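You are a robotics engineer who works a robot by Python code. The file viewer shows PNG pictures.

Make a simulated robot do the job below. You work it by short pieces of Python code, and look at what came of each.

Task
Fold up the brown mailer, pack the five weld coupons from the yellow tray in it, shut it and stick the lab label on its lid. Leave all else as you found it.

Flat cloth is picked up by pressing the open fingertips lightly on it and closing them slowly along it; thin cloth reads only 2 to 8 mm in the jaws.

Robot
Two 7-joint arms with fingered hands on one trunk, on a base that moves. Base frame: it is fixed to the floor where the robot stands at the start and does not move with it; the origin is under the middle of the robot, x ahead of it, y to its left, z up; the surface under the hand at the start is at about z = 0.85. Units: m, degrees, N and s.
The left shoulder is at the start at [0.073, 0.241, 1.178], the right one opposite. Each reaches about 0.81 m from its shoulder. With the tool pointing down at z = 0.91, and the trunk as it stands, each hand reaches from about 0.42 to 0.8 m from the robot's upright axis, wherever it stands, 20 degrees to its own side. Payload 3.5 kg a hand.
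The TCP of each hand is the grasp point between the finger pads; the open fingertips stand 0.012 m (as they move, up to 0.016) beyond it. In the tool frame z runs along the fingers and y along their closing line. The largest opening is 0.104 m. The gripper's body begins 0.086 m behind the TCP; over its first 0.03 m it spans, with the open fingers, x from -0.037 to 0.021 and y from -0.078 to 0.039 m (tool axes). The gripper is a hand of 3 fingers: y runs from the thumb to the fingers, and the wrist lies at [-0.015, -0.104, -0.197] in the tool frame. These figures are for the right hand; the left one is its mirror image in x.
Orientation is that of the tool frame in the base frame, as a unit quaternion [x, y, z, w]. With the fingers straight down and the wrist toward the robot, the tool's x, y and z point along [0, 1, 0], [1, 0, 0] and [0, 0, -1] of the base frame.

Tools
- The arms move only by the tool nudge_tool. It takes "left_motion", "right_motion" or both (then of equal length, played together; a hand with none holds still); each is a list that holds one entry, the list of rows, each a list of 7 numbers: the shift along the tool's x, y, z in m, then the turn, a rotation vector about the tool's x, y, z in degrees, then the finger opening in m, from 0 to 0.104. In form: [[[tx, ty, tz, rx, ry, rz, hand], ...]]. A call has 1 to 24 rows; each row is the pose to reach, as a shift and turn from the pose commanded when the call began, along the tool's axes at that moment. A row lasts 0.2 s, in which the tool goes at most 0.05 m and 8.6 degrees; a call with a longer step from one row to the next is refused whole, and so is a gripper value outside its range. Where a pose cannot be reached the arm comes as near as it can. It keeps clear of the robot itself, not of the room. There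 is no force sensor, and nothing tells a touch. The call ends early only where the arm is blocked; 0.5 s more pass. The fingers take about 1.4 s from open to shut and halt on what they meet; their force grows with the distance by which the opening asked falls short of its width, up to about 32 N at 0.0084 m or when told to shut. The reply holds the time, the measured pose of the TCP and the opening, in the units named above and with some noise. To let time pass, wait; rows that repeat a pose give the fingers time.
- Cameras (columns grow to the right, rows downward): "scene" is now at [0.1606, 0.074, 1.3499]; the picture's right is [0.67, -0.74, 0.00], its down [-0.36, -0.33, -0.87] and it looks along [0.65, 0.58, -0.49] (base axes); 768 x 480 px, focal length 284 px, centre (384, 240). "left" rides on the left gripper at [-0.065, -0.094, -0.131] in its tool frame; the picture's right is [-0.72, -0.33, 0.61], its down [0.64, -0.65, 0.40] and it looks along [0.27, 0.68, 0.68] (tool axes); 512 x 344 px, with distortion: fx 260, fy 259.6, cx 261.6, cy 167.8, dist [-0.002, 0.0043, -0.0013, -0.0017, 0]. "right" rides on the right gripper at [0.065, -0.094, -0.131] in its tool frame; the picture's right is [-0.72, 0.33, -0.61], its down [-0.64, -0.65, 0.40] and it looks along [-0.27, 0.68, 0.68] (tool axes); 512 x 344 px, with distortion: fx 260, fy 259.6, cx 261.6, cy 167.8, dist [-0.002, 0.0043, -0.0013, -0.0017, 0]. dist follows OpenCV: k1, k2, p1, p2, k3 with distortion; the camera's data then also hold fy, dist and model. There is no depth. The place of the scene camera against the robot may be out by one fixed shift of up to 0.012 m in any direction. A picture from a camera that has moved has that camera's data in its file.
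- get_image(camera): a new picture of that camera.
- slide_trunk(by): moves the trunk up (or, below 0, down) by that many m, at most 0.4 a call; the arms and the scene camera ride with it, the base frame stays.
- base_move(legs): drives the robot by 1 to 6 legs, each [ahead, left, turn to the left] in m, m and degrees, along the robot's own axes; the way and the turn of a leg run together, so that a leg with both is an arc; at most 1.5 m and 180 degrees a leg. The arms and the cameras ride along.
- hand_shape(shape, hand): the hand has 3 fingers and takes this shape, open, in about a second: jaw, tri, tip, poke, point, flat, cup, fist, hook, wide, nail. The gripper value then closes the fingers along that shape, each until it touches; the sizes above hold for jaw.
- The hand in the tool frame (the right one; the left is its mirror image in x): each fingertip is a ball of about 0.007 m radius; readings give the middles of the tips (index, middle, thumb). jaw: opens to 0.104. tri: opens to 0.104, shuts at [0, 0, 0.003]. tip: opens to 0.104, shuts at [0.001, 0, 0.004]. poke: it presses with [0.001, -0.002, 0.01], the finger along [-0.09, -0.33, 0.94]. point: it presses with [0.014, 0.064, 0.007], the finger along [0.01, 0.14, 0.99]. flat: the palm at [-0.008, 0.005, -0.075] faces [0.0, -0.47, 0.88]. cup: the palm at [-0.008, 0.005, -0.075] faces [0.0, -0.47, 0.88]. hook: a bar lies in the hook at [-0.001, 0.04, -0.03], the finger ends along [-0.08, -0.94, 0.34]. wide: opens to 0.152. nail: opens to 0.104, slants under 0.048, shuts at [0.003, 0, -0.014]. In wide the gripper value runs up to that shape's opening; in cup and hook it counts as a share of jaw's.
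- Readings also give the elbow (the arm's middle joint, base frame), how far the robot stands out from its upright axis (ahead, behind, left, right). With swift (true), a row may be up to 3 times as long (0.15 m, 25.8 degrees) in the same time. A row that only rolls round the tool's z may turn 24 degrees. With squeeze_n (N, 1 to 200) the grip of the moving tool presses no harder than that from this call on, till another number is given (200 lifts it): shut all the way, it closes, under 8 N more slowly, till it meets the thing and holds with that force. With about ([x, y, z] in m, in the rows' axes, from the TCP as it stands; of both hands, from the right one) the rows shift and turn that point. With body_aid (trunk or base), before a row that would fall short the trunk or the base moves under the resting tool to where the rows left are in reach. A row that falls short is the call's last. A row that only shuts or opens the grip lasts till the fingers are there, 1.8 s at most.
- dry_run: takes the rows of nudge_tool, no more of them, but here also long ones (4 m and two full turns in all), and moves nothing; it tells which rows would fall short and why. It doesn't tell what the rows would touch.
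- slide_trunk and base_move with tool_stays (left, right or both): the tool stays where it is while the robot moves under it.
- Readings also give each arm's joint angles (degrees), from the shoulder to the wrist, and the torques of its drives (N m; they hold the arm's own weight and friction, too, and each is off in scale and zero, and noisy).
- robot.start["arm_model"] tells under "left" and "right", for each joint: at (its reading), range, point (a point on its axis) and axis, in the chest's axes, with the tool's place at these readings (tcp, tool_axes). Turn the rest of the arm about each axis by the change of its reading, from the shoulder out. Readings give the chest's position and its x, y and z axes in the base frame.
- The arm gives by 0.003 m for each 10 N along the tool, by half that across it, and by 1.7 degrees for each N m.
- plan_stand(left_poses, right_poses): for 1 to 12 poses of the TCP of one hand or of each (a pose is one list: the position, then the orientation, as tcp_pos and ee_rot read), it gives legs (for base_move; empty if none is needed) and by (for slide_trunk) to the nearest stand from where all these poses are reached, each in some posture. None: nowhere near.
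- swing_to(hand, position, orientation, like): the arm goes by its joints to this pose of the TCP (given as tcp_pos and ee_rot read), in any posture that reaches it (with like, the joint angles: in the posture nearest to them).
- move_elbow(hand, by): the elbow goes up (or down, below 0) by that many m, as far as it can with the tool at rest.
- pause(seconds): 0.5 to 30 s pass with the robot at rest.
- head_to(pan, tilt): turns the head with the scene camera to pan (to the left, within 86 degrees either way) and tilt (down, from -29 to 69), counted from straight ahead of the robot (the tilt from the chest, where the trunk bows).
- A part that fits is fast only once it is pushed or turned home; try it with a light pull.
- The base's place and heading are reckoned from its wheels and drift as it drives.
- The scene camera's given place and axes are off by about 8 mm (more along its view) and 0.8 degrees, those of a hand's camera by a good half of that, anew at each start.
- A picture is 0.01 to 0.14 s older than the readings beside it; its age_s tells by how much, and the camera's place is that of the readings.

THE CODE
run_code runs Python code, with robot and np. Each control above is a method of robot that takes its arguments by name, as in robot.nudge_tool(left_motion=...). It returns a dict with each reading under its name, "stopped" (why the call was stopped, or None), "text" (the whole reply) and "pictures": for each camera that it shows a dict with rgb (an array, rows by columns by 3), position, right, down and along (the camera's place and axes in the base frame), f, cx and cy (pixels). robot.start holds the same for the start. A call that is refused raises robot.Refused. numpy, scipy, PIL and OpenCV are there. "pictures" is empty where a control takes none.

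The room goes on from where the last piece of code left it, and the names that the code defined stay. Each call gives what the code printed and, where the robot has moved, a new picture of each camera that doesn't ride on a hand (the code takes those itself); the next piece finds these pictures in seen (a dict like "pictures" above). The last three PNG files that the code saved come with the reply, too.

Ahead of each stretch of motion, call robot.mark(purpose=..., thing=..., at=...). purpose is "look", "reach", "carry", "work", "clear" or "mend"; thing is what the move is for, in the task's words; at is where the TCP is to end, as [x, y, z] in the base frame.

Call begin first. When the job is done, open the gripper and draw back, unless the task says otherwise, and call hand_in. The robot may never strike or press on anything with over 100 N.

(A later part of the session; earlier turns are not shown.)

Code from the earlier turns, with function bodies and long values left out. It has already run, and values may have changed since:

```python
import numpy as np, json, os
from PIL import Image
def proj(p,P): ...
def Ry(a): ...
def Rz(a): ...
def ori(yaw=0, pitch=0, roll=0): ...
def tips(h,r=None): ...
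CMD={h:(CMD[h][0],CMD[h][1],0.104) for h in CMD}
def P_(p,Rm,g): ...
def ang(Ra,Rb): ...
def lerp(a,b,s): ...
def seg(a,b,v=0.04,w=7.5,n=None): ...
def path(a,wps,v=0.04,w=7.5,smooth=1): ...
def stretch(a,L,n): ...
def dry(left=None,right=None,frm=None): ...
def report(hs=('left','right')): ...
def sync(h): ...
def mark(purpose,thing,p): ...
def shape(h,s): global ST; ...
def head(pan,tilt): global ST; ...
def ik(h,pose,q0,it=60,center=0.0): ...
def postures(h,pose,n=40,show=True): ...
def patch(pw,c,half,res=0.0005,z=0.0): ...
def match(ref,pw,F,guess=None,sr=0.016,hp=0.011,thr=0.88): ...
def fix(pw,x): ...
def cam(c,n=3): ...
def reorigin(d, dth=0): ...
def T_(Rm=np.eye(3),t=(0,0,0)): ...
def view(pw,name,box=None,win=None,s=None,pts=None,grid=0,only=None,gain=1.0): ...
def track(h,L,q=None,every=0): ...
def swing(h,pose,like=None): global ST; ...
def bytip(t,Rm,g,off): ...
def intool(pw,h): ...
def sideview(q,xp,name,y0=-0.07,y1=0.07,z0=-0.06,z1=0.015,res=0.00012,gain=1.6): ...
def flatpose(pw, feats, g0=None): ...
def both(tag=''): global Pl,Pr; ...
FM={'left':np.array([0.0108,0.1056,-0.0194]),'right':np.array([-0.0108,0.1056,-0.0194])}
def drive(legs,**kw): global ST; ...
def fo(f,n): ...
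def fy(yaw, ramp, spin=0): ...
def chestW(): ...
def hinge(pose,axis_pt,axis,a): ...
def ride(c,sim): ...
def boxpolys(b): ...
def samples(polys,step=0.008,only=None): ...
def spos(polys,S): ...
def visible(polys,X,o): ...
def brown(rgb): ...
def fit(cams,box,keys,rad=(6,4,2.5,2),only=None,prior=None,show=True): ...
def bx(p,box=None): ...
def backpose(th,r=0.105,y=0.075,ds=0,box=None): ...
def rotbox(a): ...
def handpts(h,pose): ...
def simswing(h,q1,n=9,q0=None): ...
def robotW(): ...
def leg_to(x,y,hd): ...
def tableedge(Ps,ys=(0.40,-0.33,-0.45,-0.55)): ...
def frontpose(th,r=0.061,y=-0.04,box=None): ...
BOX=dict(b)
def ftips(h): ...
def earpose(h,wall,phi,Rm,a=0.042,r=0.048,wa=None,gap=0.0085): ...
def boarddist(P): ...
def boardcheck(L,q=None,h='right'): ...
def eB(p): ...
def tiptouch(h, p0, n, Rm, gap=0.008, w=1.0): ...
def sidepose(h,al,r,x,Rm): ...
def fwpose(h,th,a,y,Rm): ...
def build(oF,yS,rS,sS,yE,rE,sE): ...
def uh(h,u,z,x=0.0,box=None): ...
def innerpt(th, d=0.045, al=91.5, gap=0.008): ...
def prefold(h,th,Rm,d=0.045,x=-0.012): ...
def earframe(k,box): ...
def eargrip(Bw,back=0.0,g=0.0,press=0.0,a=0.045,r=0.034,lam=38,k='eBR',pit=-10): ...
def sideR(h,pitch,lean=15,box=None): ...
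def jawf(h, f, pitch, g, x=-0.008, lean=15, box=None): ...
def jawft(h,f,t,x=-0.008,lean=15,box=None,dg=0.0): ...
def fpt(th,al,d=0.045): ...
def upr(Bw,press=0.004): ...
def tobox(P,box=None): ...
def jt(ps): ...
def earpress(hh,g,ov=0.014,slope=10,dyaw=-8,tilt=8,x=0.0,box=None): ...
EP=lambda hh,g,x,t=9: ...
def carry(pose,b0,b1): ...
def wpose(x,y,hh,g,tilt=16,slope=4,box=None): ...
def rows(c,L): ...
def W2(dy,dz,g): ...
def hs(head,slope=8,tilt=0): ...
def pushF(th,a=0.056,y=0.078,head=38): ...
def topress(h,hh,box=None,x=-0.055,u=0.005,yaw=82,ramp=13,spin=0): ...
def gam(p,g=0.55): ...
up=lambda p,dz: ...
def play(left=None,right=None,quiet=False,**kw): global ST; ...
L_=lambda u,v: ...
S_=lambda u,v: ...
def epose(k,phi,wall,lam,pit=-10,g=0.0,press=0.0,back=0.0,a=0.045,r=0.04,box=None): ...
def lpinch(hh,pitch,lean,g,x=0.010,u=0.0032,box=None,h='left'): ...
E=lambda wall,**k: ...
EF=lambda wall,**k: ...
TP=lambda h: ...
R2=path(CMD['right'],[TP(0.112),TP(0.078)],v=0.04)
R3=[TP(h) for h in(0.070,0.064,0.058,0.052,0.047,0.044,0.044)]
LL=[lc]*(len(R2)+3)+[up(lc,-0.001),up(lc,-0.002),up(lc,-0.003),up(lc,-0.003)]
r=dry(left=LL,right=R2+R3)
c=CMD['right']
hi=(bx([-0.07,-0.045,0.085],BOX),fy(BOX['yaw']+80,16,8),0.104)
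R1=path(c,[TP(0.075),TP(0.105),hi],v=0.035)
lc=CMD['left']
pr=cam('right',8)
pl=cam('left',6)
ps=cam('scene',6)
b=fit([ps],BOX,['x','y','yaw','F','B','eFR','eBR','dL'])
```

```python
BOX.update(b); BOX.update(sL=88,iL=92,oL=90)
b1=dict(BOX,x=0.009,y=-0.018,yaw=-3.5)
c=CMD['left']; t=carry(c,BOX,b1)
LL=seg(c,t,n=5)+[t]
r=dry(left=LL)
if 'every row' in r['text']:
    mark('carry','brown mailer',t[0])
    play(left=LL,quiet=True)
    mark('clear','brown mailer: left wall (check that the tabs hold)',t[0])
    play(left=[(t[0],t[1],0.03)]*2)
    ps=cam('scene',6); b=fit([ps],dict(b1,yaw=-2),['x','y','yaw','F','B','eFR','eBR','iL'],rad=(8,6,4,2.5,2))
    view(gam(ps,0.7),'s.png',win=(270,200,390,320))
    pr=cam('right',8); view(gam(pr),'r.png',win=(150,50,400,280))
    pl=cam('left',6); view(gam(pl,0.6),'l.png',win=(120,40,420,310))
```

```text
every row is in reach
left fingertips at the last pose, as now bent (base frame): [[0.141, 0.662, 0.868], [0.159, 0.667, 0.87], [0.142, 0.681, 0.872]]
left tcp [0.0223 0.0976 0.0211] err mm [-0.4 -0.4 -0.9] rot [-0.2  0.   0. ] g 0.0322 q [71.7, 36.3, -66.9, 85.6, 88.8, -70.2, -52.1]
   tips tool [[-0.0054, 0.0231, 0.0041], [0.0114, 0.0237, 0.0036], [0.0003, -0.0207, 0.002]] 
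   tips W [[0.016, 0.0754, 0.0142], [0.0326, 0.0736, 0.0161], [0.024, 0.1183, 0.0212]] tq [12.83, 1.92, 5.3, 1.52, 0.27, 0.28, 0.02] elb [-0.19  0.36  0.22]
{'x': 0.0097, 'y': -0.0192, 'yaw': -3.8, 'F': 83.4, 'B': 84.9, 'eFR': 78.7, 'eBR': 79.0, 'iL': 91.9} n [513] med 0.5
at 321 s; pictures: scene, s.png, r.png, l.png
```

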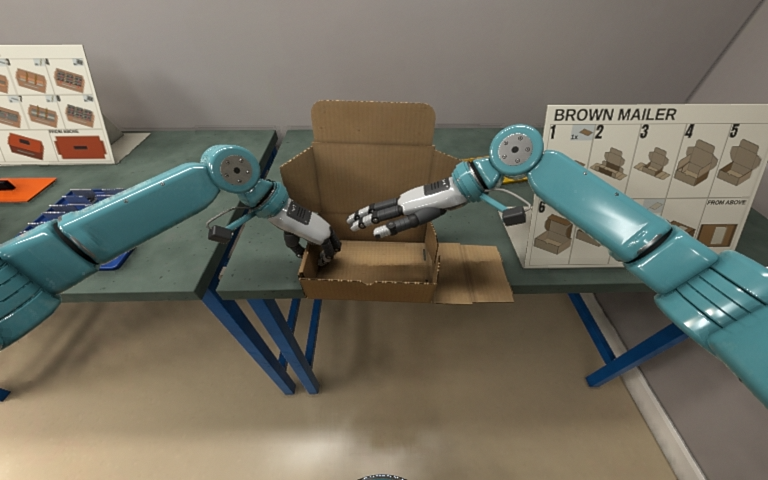

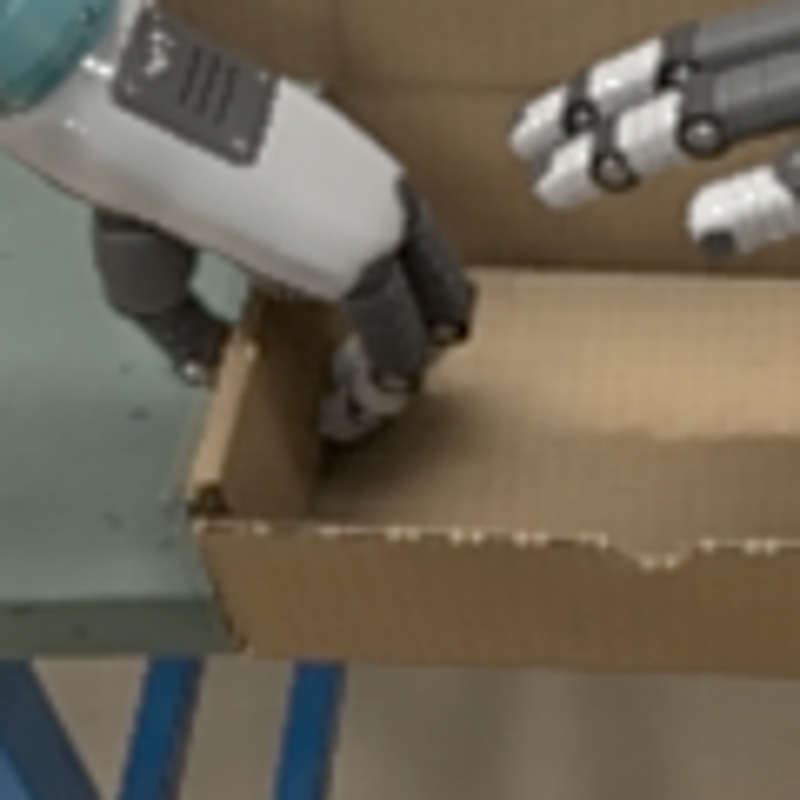

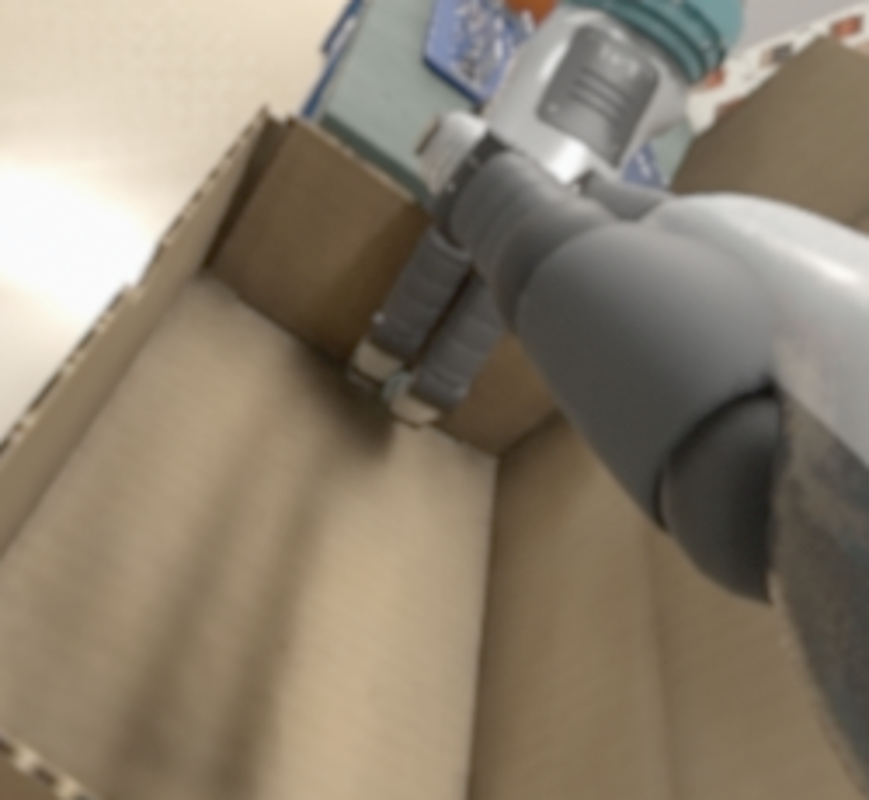

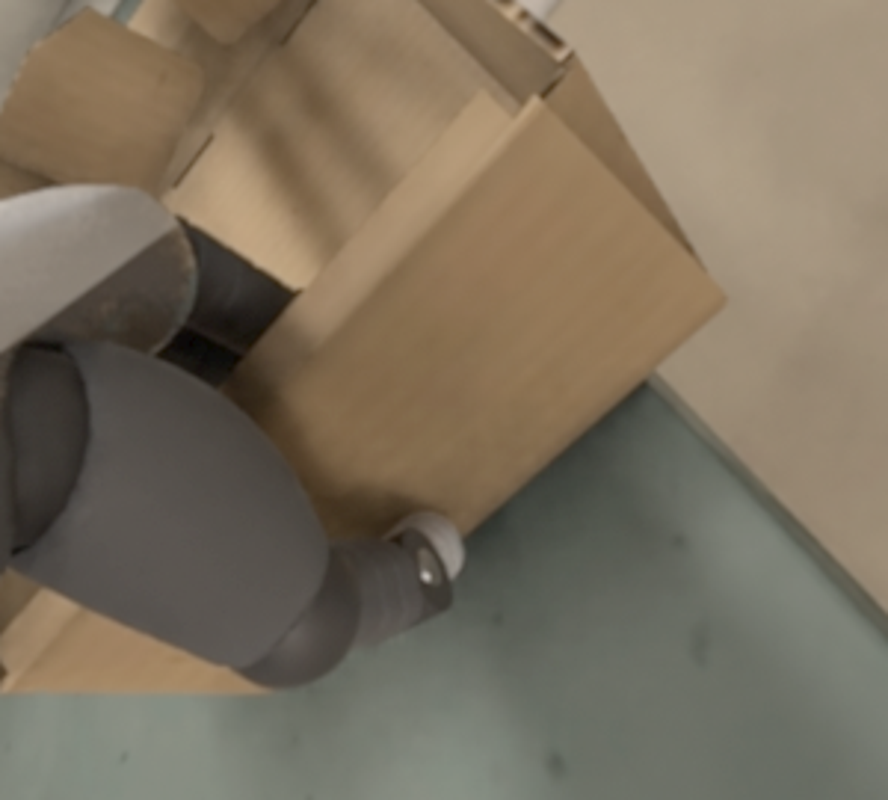

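```python
BOX.update({k:b[k] for k in('x','y','yaw','F','B','eFR','eBR')}); BOX.update(sL=62,iL=104)
pr=cam('right',16); pl=cam('left',16)
view(gam(pr),'r.png',win=(195,70,320,200))
ims=[]
for s_ in(50,65,80,90):
    ims.append(view(gam(pl,0.7),None,box=dict(BOX,sL=s_,iL=166-s_),win=(255,45,335,125),s=6,only=['sL','oL']))
im=Image.new('RGB',(960,960))
for i,a in enumerate(ims): im.paste(a,((i%2)*480,(i//2)*480))
im.save('l.png')
print(tobox(pl['position'],BOX),tobox(pr['position'],BOX))
ps=cam('scene',16); view(gam(ps,0.8),'s.png',win=(420,230,530,315))
```

```text
[-0.07368485  0.19783896  0.15573705] [-0.06819937 -0.1818337   0.20421898]
at 321 s; pictures: r.png, l.png, s.png
```

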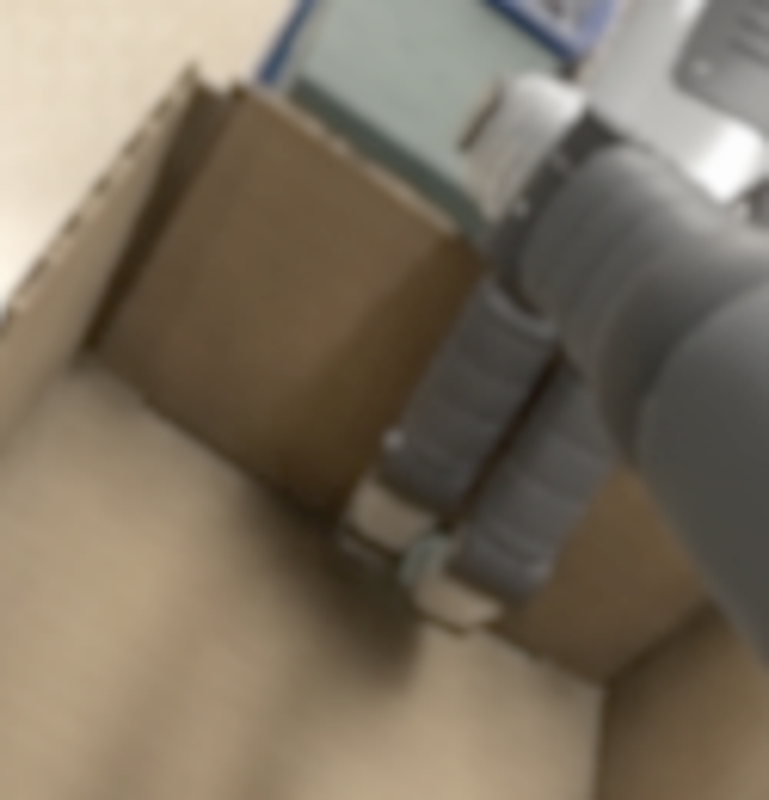

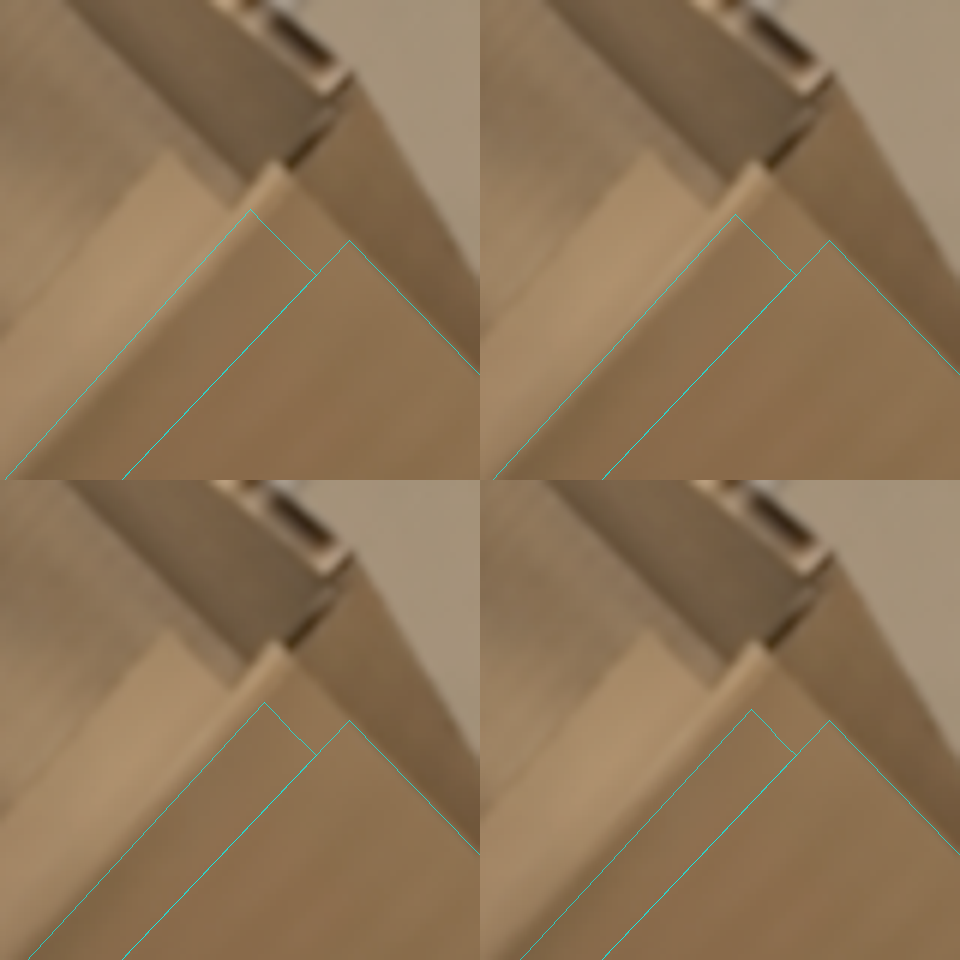

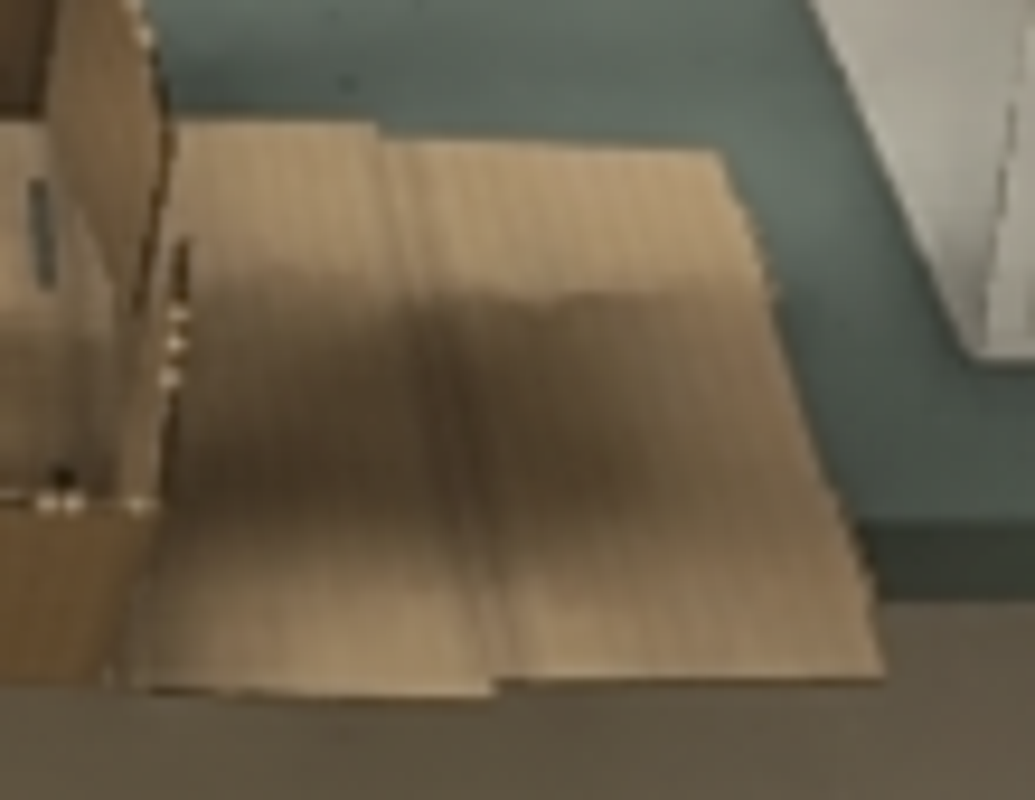

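```python
B0=BOX['B']
pre=epose('eBR',88,B0,30,pit=-5,g=0.104,back=0.072,r=0.042)
L1=seg(CMD['right'],pre,v=0.03,w=8)
E=lambda wall,**k: epose('eBR',90,wall,30,pit=-5,r=0.042,**k)
R1=seg(pre,E(85,g=0.066,back=0.03),n=2)+[E(85,g=0.05,back=0.012),E(85,g=0.036),E(85,g=0.02)]+[E(85,g=0.0)]*6+[E(87.5,press=0.001),E(90,press=0.003),E(90,press=0.005),E(90,press=0.006)]
r=dry(right=L1+R1)
if 'every row' in r['text']:
    mark('mend','right back ear of the brown mailer',R1[-1][0])
    play(right=L1,quiet=True); shape('right','jaw')
    play(right=R1)
    ps=cam('scene'); b=fit([ps],dict(BOX,B=89,eBR=90),['x','y','yaw','F','B'])
    view(gam(ps,0.7),'s.png',box=b,win=(260,80,520,320),pts=list(tips('right'))+list(tips('left')))
    report(['left']); print([np.round(tobox(t,b),4) for t in tips('left')])
```

```text
every row is in reach
right fingertips at the last pose, as now bent (base frame): [[0.196, 0.551, 0.898], [0.214, 0.567, 0.905], [0.172, 0.504, 0.906]]
right tcp [ 0.0344 -0.1334  0.0448] err mm [0.6 1.  5. ] rot [ 0.4 -0.5  0. ] g 0.0014 q [66.2, 37.7, -66.3, 105.1, 57.3, -56.2, -34.5]
   tips tool [[0.0063, 0.005, 0.0022], [-0.0094, 0.0081, 0.0031], [0.0004, -0.006, 0.0025]] 
   tips W [[0.0306, -0.1283, 0.0394], [0.0449, -0.1263, 0.0464], [0.0346, -0.1396, 0.0429]] tq [5.65, 1.72, 2.28, 0.66, 0.08, -0.69, 0.16] elb [-0.23 -0.44  0.2 ]
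{'x': 0.0091, 'y': -0.0134, 'yaw': -3.8, 'F': 83.3, 'B': 90.7} n [499] med 0.47
left tcp [0.0217 0.0974 0.0211] err mm [-1.  -0.6 -0.9] rot [-0.2  0.   0. ] g 0.0292 q [71.6, 36.3, -66.9, 85.6, 88.7, -70.1, -52.0]
   tips tool [[-0.0054, 0.0214, 0.0044], [0.0114, 0.0218, 0.0038], [0.0001, -0.0229, 0.003]] 
   tips W [[0.0155, 0.0769, 0.0141], [0.0321, 0.0753, 0.0161], [0.0235, 0.1204, 0.0204]] tq [13.29, 1.92, 5.57, 1.4, 0.1, 0.14, 0.02] elb [-0.19  0.36  0.22]
[array([0.0004, 0.0906, 0.0141]), array([0.0171, 0.0901, 0.0161]), array([0.0054, 0.1345, 0.0204])]
at 329 s; pictures: scene, s.png
```

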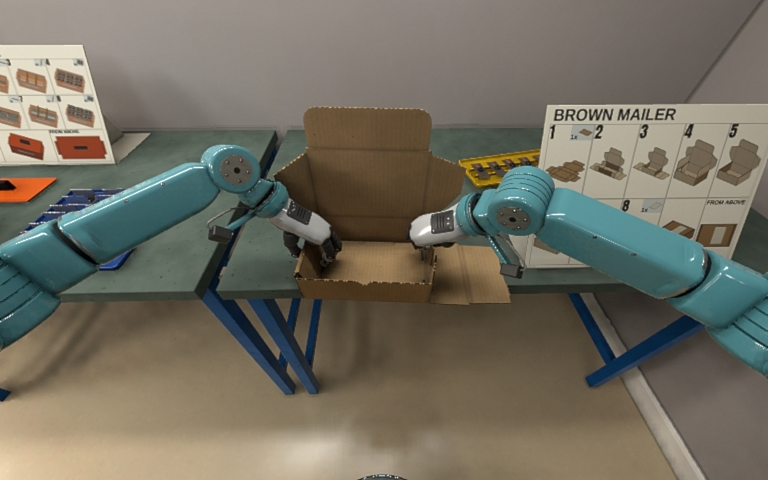

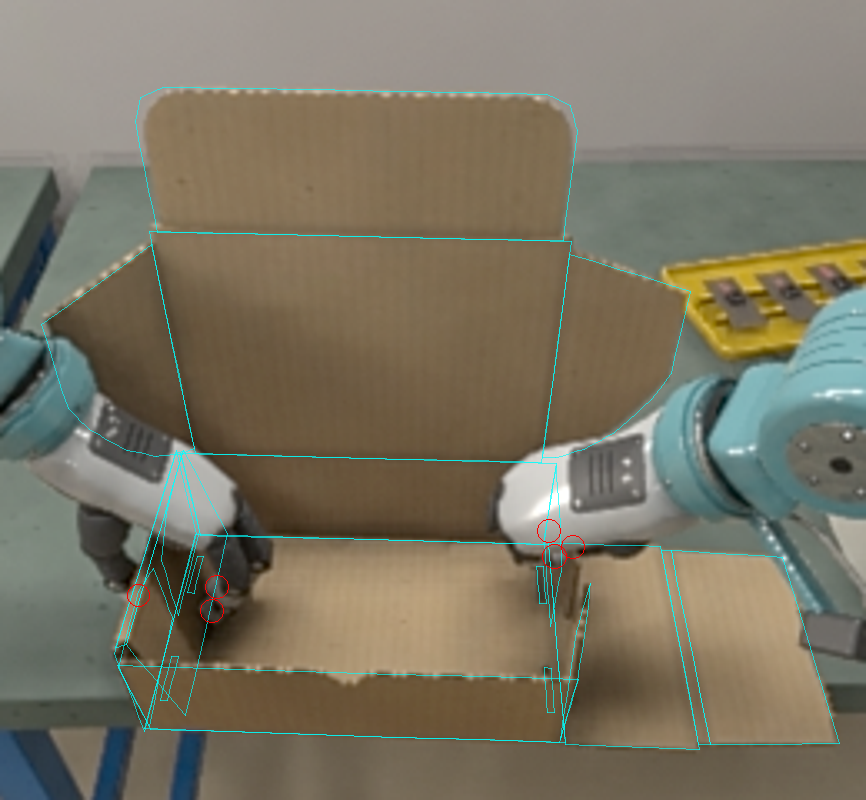

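```python
BOX.update({k:b[k] for k in('x','y','yaw','F','B')})
t0=lpinch(0.023,-6,14,0.030,x=-0.031,u=0.003)
t1=lpinch(0.023,-6,14,0.0,x=-0.031,u=0.001)
LL=seg(CMD['left'],t0,n=4)+[(lerp(t0,t1,0.5)[0],t1[1],0.014)]+[t1]*7
r=dry(left=LL)
if 'every row' in r['text']:
    mark('mend','brown mailer: left inner wall',t1[0])
    play(left=LL)
    ps=cam('scene'); b=fit([ps],BOX,['x','y','yaw','F','B'])
    view(gam(ps,0.7),'s.png',box=b,win=(240,80,520,320),pts=list(tips('right'))+list(tips('left')))
    print([np.round(tobox(t,b),4) for t in tips('left')])
    pl=cam('left',6); view(gam(pl,0.7),'l.png')
```

```text
every row is in reach
left fingertips at the last pose, as now bent (base frame): [[0.112, 0.645, 0.866], [0.127, 0.65, 0.87], [0.102, 0.689, 0.873]]
left tcp [-0.0152  0.1051  0.0231] err mm [-1.   1.2  0.1] rot [ 0.2  0.2 -0.1] g 0.0108 q [66.9, 45.8, -67.0, 105.2, 78.9, -62.7, -43.8]
   tips tool [[-0.0042, 0.0154, 0.0025], [0.0114, 0.0151, 0.0027], [-0.0007, -0.0029, 0.0011]] 
   tips W [[-0.0193, 0.0903, 0.0181], [-0.0041, 0.0896, 0.0216], [-0.0154, 0.1081, 0.0222]] tq [11.48, 1.79, 5.88, 2.27, 0.29, 0.92, 0.03] elb [-0.22  0.4   0.22]
{'x': 0.0097, 'y': -0.0174, 'yaw': -4.4, 'F': 83.8, 'B': 91.5} n [514] med 0.42
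[array([-0.0371,  0.1052,  0.0181]), array([-0.0219,  0.1056,  0.0216]), array([-0.0346,  0.1233,  0.0222])]
at 332 s; pictures: scene, s.png, l.png
```

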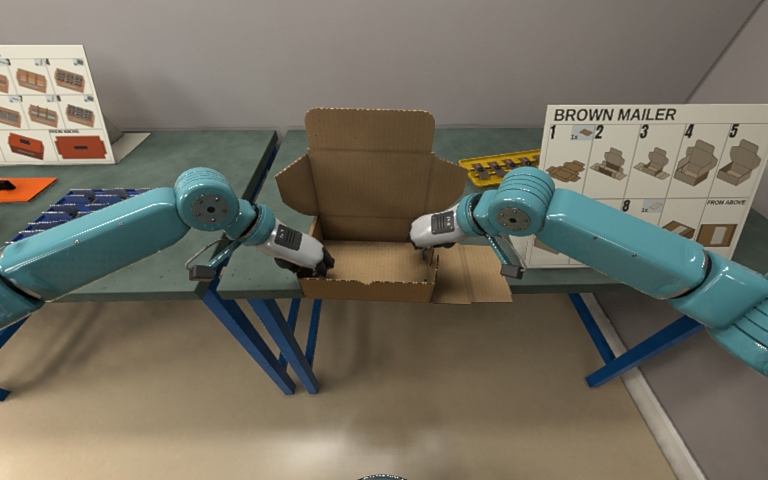

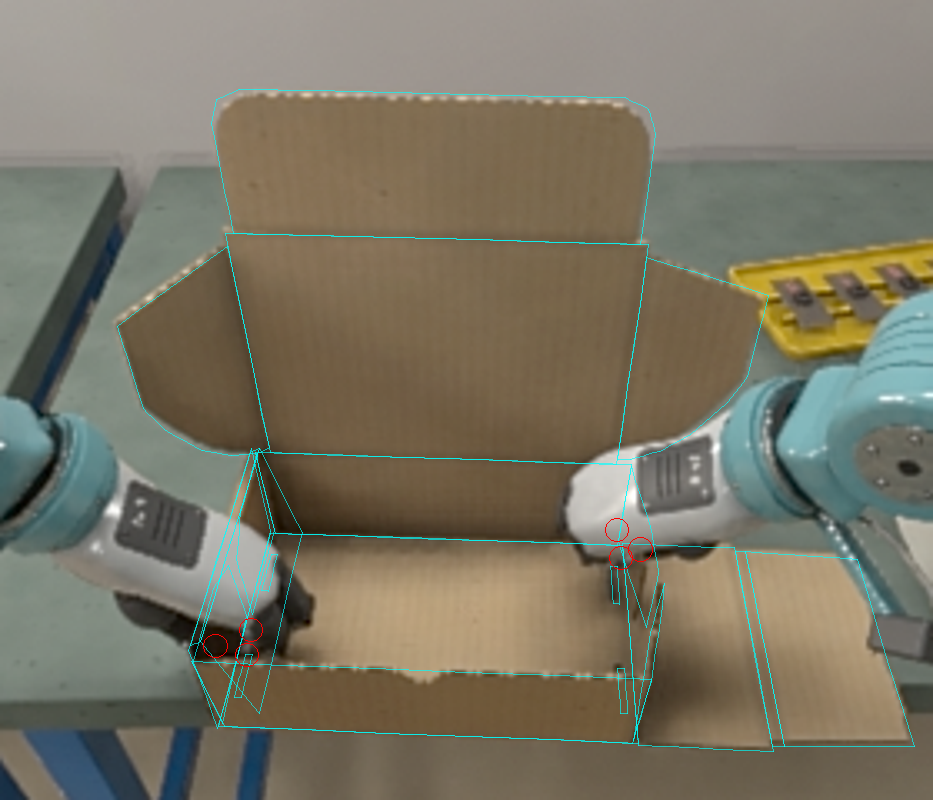

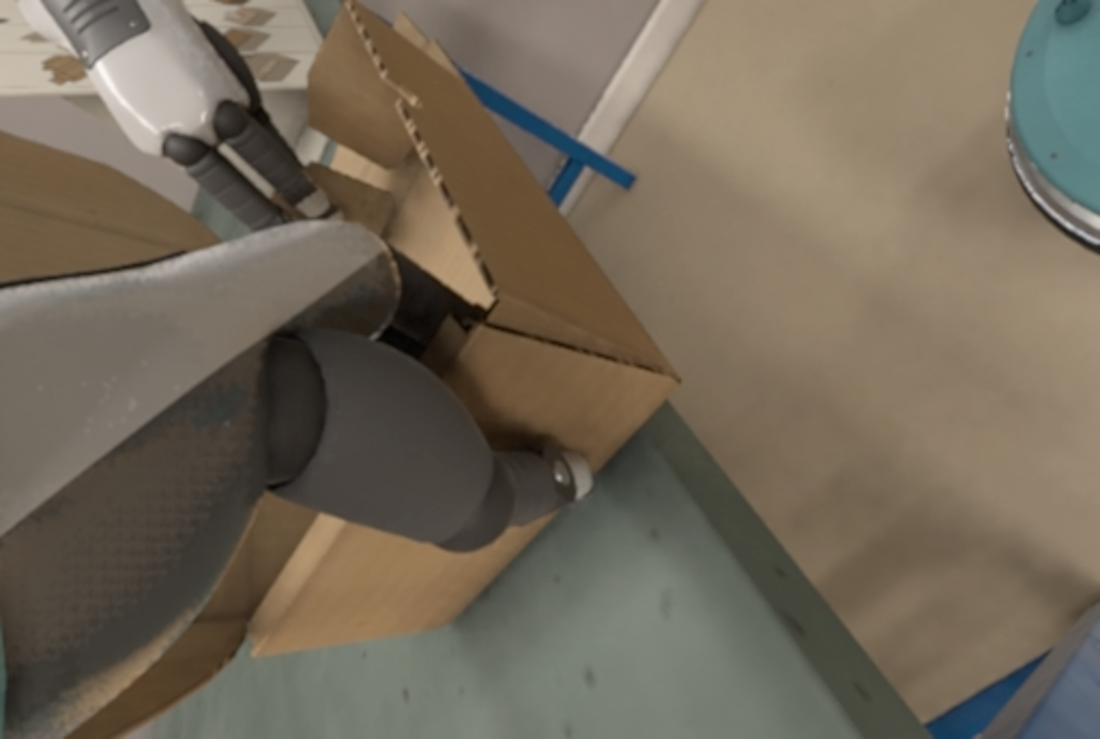

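```python
pl0=cam('left',12); view(gam(pl0,0.5),'a.png',win=(185,120,265,180))
BOX.update({k:b[k] for k in('x','y','yaw','F','B')})
c=CMD['right']
EF=lambda wall,**k: epose('eFR',90,wall,-20,pit=-5,r=0.050,a=0.046,**k)
a1=(c[0]+[0,0,0.005],c[1],0.016); a2=(c[0]+[0,-0.002,0.009],c[1],0.032); a3=(c[0]+[-0.004,-0.003,0.011],c[1],0.048)
t=EF(84,g=0.054)
R1=[a1,a2,a3]+[(p[0],p[1],0.054) for p in seg(a3,t,n=3)]+[EF(84,g=g) for g in(0.038,0.022,0.006,0,0,0,0,0,0)]
R2=[EF(87,press=0.001),EF(90,press=0.003),EF(90,press=0.005),EF(90,press=0.006)]
r=dry(right=R1+R2)
if 'every row' in r['text']:
    mark('mend','right front ear of the brown mailer',R2[-1][0])
    play(right=R1+R2); report(['left'])
    ps=cam('scene'); b=fit([ps],dict(BOX,F=88,eFR=90),['x','y','yaw','F','B'])
    view(gam(ps,0.7),'s.png',box=b,win=(240,80,520,320),pts=list(tips('right'))+list(tips('left')))
    pl=cam('left',12); view(gam(pl,0.5),'l.png',win=(185,120,265,180))
```

```text
every row is in reach
right fingertips at the last pose, as now bent (base frame): [[0.183, 0.451, 0.886], [0.197, 0.458, 0.891], [0.19, 0.442, 0.889]]
right tcp [-0.0215 -0.1285  0.0447] err mm [1.1 0.1 3.9] rot [ 0.3 -0.3  0.2] g 0.004 q [65.7, 39.4, -65.4, 111.6, 63.6, -63.5, -28.4]
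   tips tool [[0.0063, 0.006, 0.0022], [-0.0122, 0.0062, 0.0024], [-0.0005, -0.0066, 0.0007]] 
   tips W [[-0.026, -0.1223, 0.04], [-0.0086, -0.1234, 0.0462], [-0.0214, -0.1351, 0.0447]] tq [5.87, 0.6, 1.69, 2.1, 0.49, -0.34, 0.23] elb [-0.23 -0.44  0.2 ]
left tcp [-0.0151  0.1041  0.0235] err mm [-1.   0.3  0.5] rot [ 0.3  0.3 -0.1] g 0.0112 q [66.8, 45.7, -67.0, 105.1, 78.9, -62.6, -43.7]
   tips tool [[-0.0046, 0.0139, 0.0034], [0.0107, 0.0151, 0.0023], [0.0012, -0.0031, 0.0014]] 
   tips W [[-0.0194, 0.0909, 0.0177], [-0.0049, 0.0886, 0.0222], [-0.0135, 0.1073, 0.0228]] tq [11.41, 2.55, 5.89, 1.72, 0.18, 0.53, 0.04] elb [-0.22  0.4   0.22]
{'x': 0.0096, 'y': -0.0185, 'yaw': -4.9, 'F': 91.1, 'B': 91.3} n [476] med 0.35
at 338 s; pictures: scene, a.png, s.png, l.png
```

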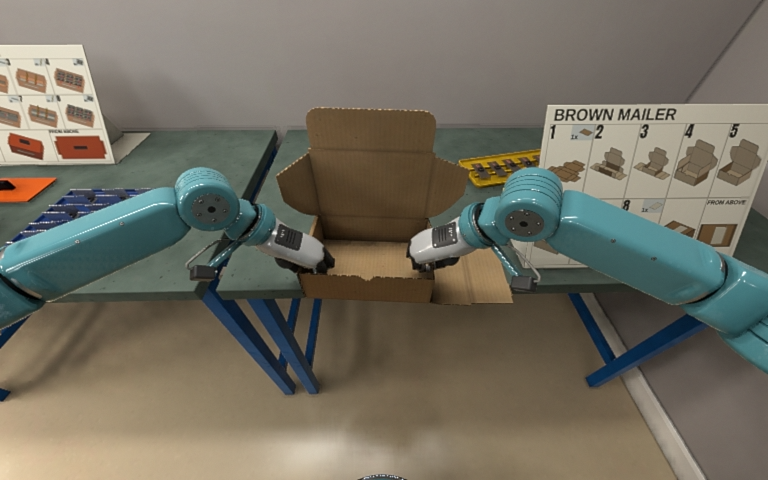

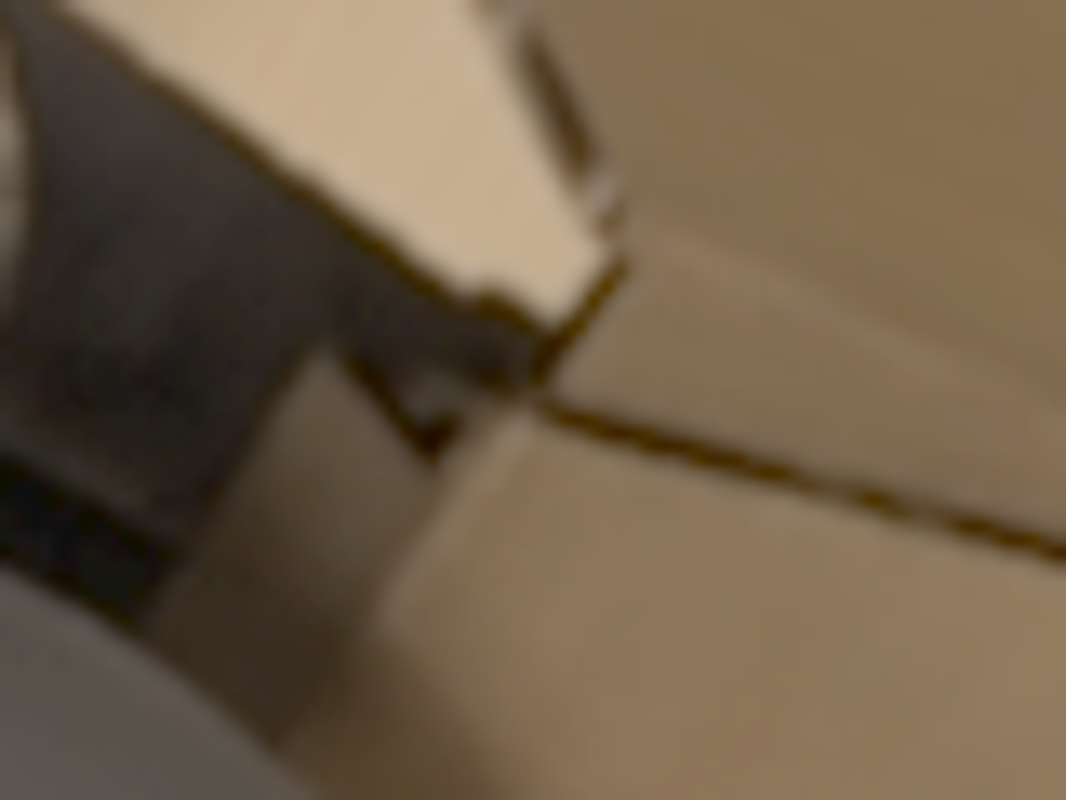

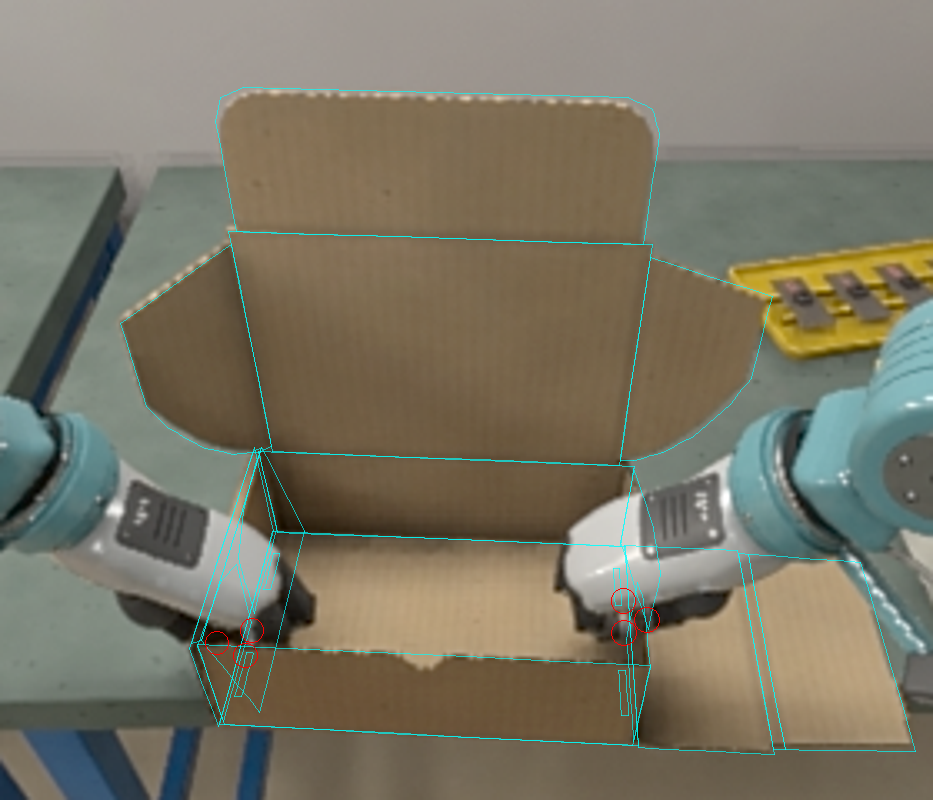

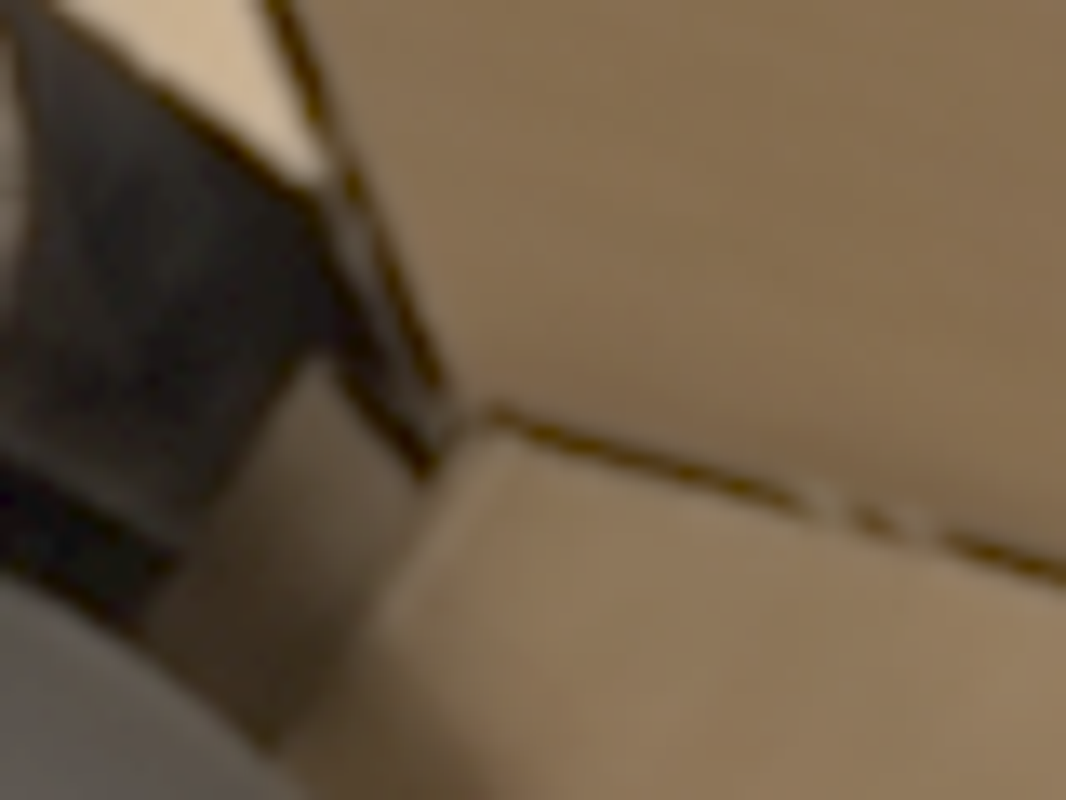

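```python
BOX.update({k:b[k] for k in('x','y','yaw','F','B')}); BOX.update(eFR=85,eBR=85,iL=118)
def sgauge(pw,h='left'):
    o=uh(h,0,0.0748,-0.0715)
    for s_ in(0,40,50,60,70,80,90):
        t=uh(h,0.0065*np.sin(np.radians(s_)),0.0748+0.0065*np.cos(np.radians(s_)),-0.0715)
        d=proj(pw,o)-proj(pw,t); print(s_,round(np.degrees(np.arctan2(d[1],d[0])),1),round(np.linalg.norm(d)*13.33),end=' | ')
    print()
sgauge(pl)
PK=np.array([0.001,-0.002,0.003])
def poke(h,u,z,x,lean=4,pit=17,box=None):
    # tip-ball centre at (u,z) on the side wall h, pressed by the other hand
    box=box or BOX; s=1 if h=='left' else -1
    Rm=Rz(box['yaw'])@Ry(-lean)@ori(90*s,pit)
    return (uh(h,u,z,x,box)-Rm@(PK*[s,1,1]),Rm,0.0)
pp=poke('left',0.006,0.10,0.008)
print('finger dir',tobox(pp[1]@[-0.09,-0.33,0.94]+[BOX['x'],BOX['y'],0]),'wrist',tobox(pp[0]+pp[1]@[-0.015,-0.104,-0.197]),'cam',tobox(pp[0]+pp[1]@[0.065,-0.094,-0.131]))
track('right',seg(CMD['right'],pp))
print([np.round(tobox(t),4) for t in tips('left')])
```

```text
0 12.6 161 | 40 35.5 187 | 50 40.7 183 | 60 46.1 175 | 70 52.0 164 | 80 58.8 150 | 90 66.9 134 | 
finger dir [ 0.159217   -0.04075117 -0.98670628] wrist [ 0.01269961 -0.04551743  0.26216188] cam [-0.06290671 -0.01665785  0.19653559]
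right end [ 73   3 -60  69  83 -58 -40] worst 0.0 margin 26.2 elb [-0.17 -0.27  0.21] wr [ 0.02 -0.07  0.26]
[array([-0.0383,  0.1065,  0.0177]), array([-0.0237,  0.1054,  0.0222]), array([-0.0339,  0.1232,  0.0228])]
at 338 s; pictures: none, as the robot has not moved
```

```python
def poke(h,u,z,x,lean=2,pit=17,box=None):
    box=box or BOX; s=1 if h=='left' else -1
    Rm=Rz(box['yaw'])@Ry(-lean)@ori(90*s,pit)
    return (uh(h,u,z,x,box)-Rm@(PK*[s,1,1]),Rm,0.104)
c=CMD['right']; pp=poke('left',0.0056,0.098,0.004)
hi=(bx([-0.022,-0.07,0.122],BOX),lerp(c,pp,0.5)[1],0.035)
R1=[(c[0]+[0,0,0.004],c[1],0.016),(c[0]+[0,0,0.008],c[1],0.026),(c[0]+[-0.004,0,0.034],c[1],0.03)]
R1+=path(R1[-1],[(c[0]+[-0.006,0.006,0.06],lerp(c,hi,0.5)[1],0.035),hi],v=0.035)
hi=(hi[0],hi[1],0.104)
R2=path(hi,[poke('left',0.03,0.112,0.004),pp],v=0.035)
r=dry(right=R1+R2)
if 'every row' in r['text']:
    mark('reach','brown mailer: left wall top',pp[0])
    play(right=R1,quiet=True); shape('right','poke'); play(right=R2); report(['left'])
    ps=cam('scene'); b=fit([ps],BOX,['x','y','yaw','F','B'])
    view(gam(ps,0.7),'s.png',box=b,win=(260,130,440,310),pts=list(tips('right'))+list(tips('left')))
    pr=cam('right',10); view(gam(pr,0.6),'r.png',win=(120,40,420,300))
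    pl=cam('left',10); view(gam(pl,0.6),'l.png',win=(60,40,340,320),pts=list(tips('right')))
    print([np.round(tobox(t,b),4) for t in list(tips('left'))+list(tips('right'))])
```

```text
every row is in reach
right fingertips at the last pose, as now bent (base frame): [[0.142, 0.675, 0.951], [0.159, 0.681, 0.951], [0.151, 0.666, 0.949]]
right tcp [0.0242 0.094  0.102 ] err mm [0.1 1.3 0.5] rot [-0.2  0.1 -0.1] g 0.0 q [73.9, 3.3, -61.4, 68.5, 85.6, -57.5, -38.5]
   tips tool [[0.0021, 0.0003, 0.003], [-0.0092, -0.0034, -0.0473], [0.0059, -0.0026, -0.0418]] 
   tips W [[0.0223, 0.0953, 0.0991], [0.0304, 0.0764, 0.1466], [0.0158, 0.0801, 0.141]] tq [10.55, -1.24, 5.08, 4.14, 0.34, 0.79, 0.12] elb [-0.16 -0.27  0.22]
left tcp [-0.0151  0.1036  0.0238] err mm [-1.  -0.3  0.8] rot [ 0.3  0.3 -0.1] g 0.0112 q [66.8, 45.6, -67.1, 105.1, 78.8, -62.6, -43.7]
   tips tool [[-0.0046, 0.0139, 0.0034], [0.0119, 0.0157, 0.0025], [0.0, -0.0037, 0.0011]] 
   tips W [[-0.0194, 0.0904, 0.018], [-0.0037, 0.0874, 0.0225], [-0.0147, 0.1074, 0.0231]] tq [11.28, 2.9, 5.83, 1.89, 0.1, 0.56, 0.0] elb [-0.22  0.41  0.22]
{'x': 0.011, 'y': -0.0191, 'yaw': -4.0, 'F': 90.5, 'B': 90.8} n [468] med 0.47
[array([-0.038 ,  0.1071,  0.018 ]), array([-0.0221,  0.1052,  0.0225]), array([-0.0345,  0.1243,  0.0231]), array([0.0033, 0.1149, 0.0991]), array([0.0127, 0.0966, 0.1466]), array([-0.0022,  0.0992,  0.141 ])]
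at 343 s; pictures: scene, s.png, r.png, l.png
```

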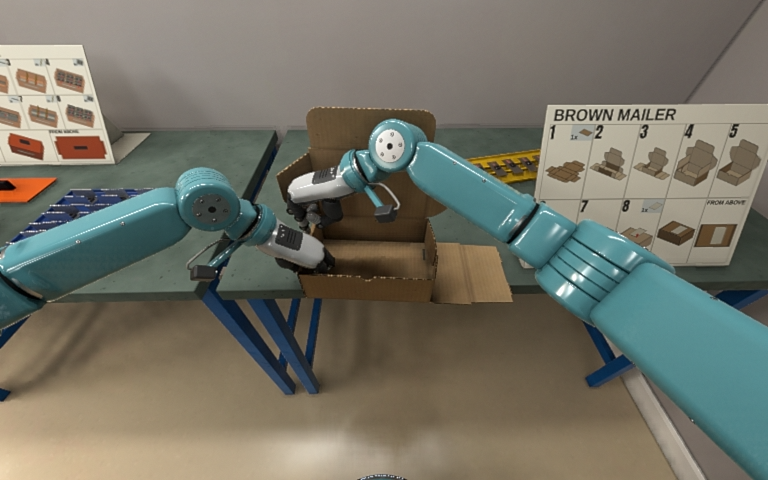

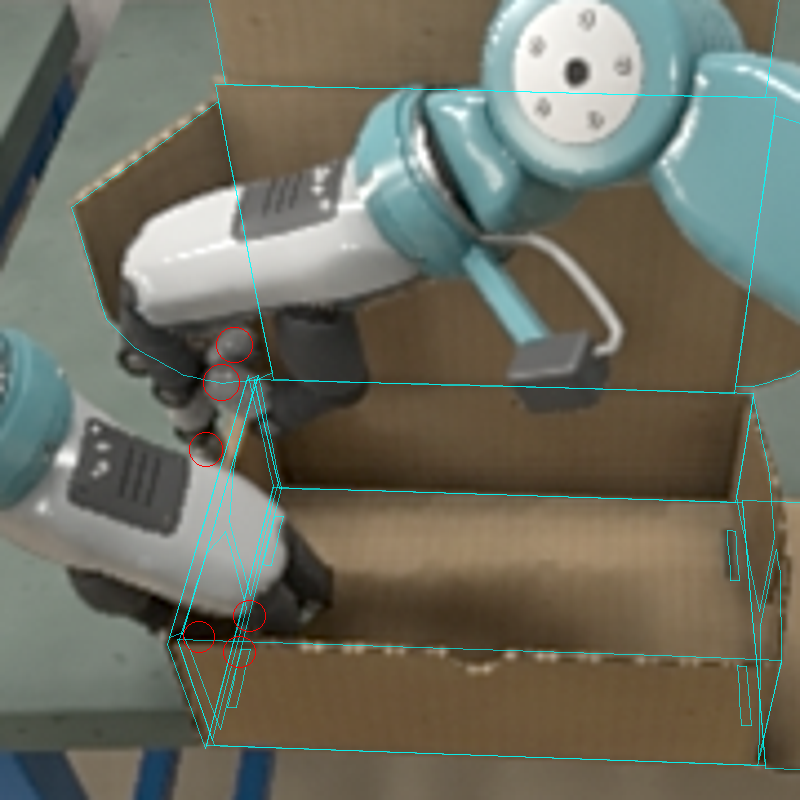

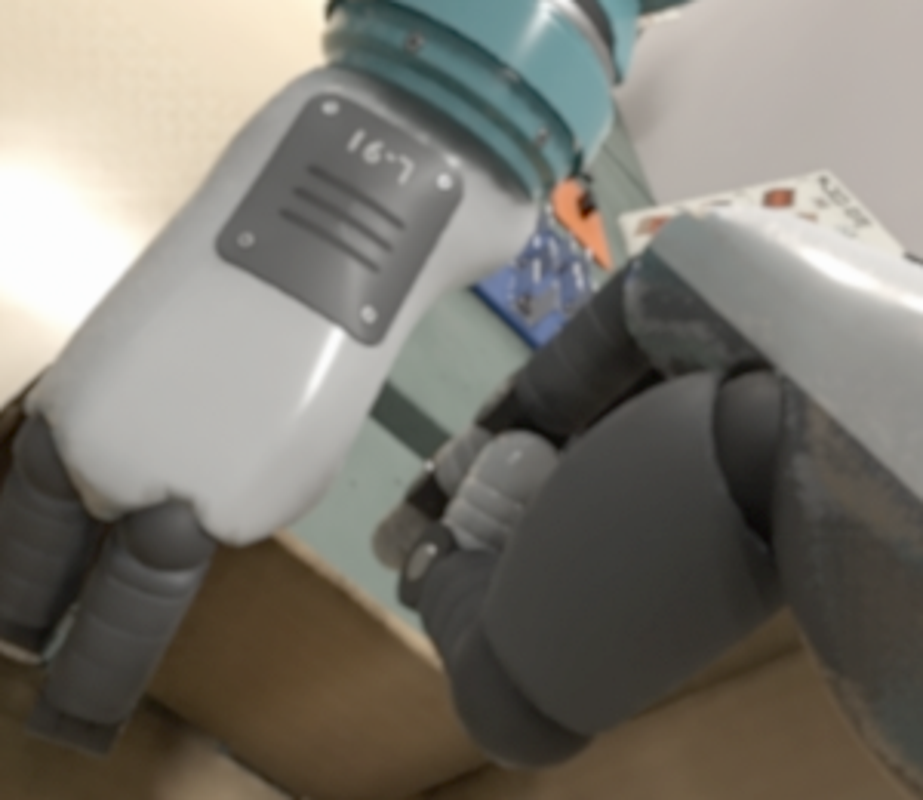

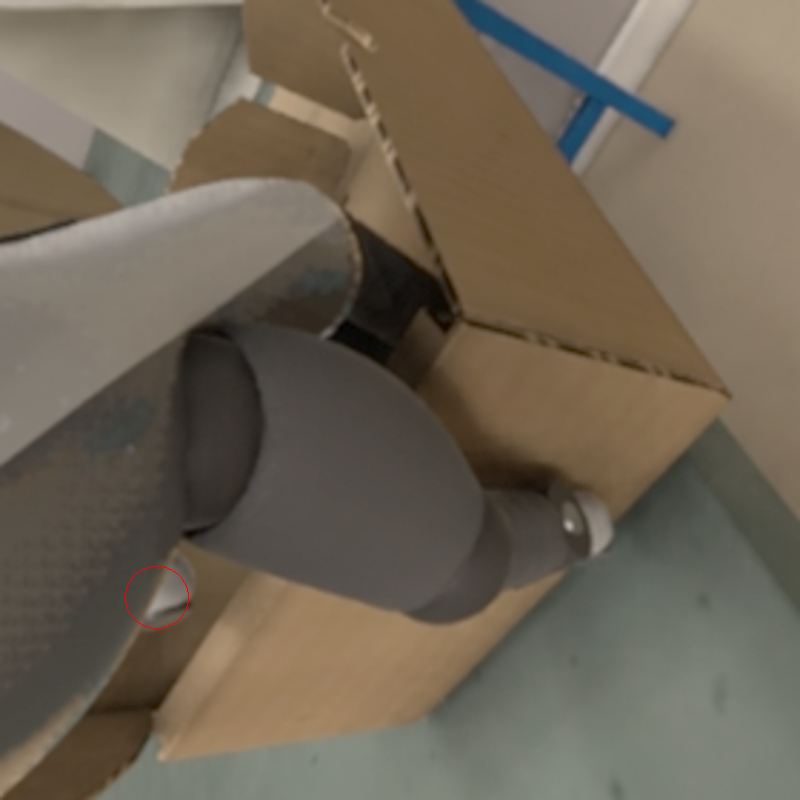

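```python
c=CMD['right']; base=(c[0]+[0,-0.0025,-0.0125],c[1],c[2])
mark('work','brown mailer: left wall top',up(base,-0.004)[0])
play(right=[up(base,0.005),base,up(base,-0.004),up(base,-0.008),up(base,-0.012)]); report(['left'])
pl=cam('left',12); view(gam(pl,0.5),'l.png',win=(185,120,265,180))
view(gam(pl,0.6),'l2.png',win=(90,200,210,320))
pr=cam('right',10); view(gam(pr,0.5),'r.png',win=(130,140,330,340))
```

```text
right tcp [0.025  0.0915 0.0863] err mm [0.8 1.4 9.3] rot [ 0.5 -0.1 -0.1] g 0.0 q [71.7, 3.6, -61.3, 68.1, 85.4, -56.1, -40.8]
   tips tool [[0.0021, -0.0011, 0.0027], [-0.0092, -0.0034, -0.0473], [0.0059, -0.0026, -0.0418]] 
   tips W [[0.023, 0.0915, 0.0833], [0.031, 0.0735, 0.1307], [0.0164, 0.0772, 0.1251]] tq [5.35, 0.42, -1.17, -0.21, -0.64, -1.61, -0.16] elb [-0.17 -0.27  0.2 ]
left tcp [-0.0149  0.1035  0.0209] err mm [-0.7 -0.4 -2.1] rot [ 0.2  0.3 -0. ] g 0.0114 q [66.6, 45.6, -67.2, 104.9, 78.7, -62.4, -43.8]
   tips tool [[-0.0046, 0.0139, 0.0034], [0.0119, 0.0157, 0.0025], [0.0, -0.0037, 0.0011]] 
   tips W [[-0.0191, 0.0903, 0.0151], [-0.0034, 0.0873, 0.0196], [-0.0144, 0.1073, 0.0202]] tq [13.95, 2.23, 7.54, 2.84, 0.33, 1.0, 0.06] elb [-0.22  0.4   0.21]
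at 345 s; pictures: scene, l.png, l2.png, r.png
```

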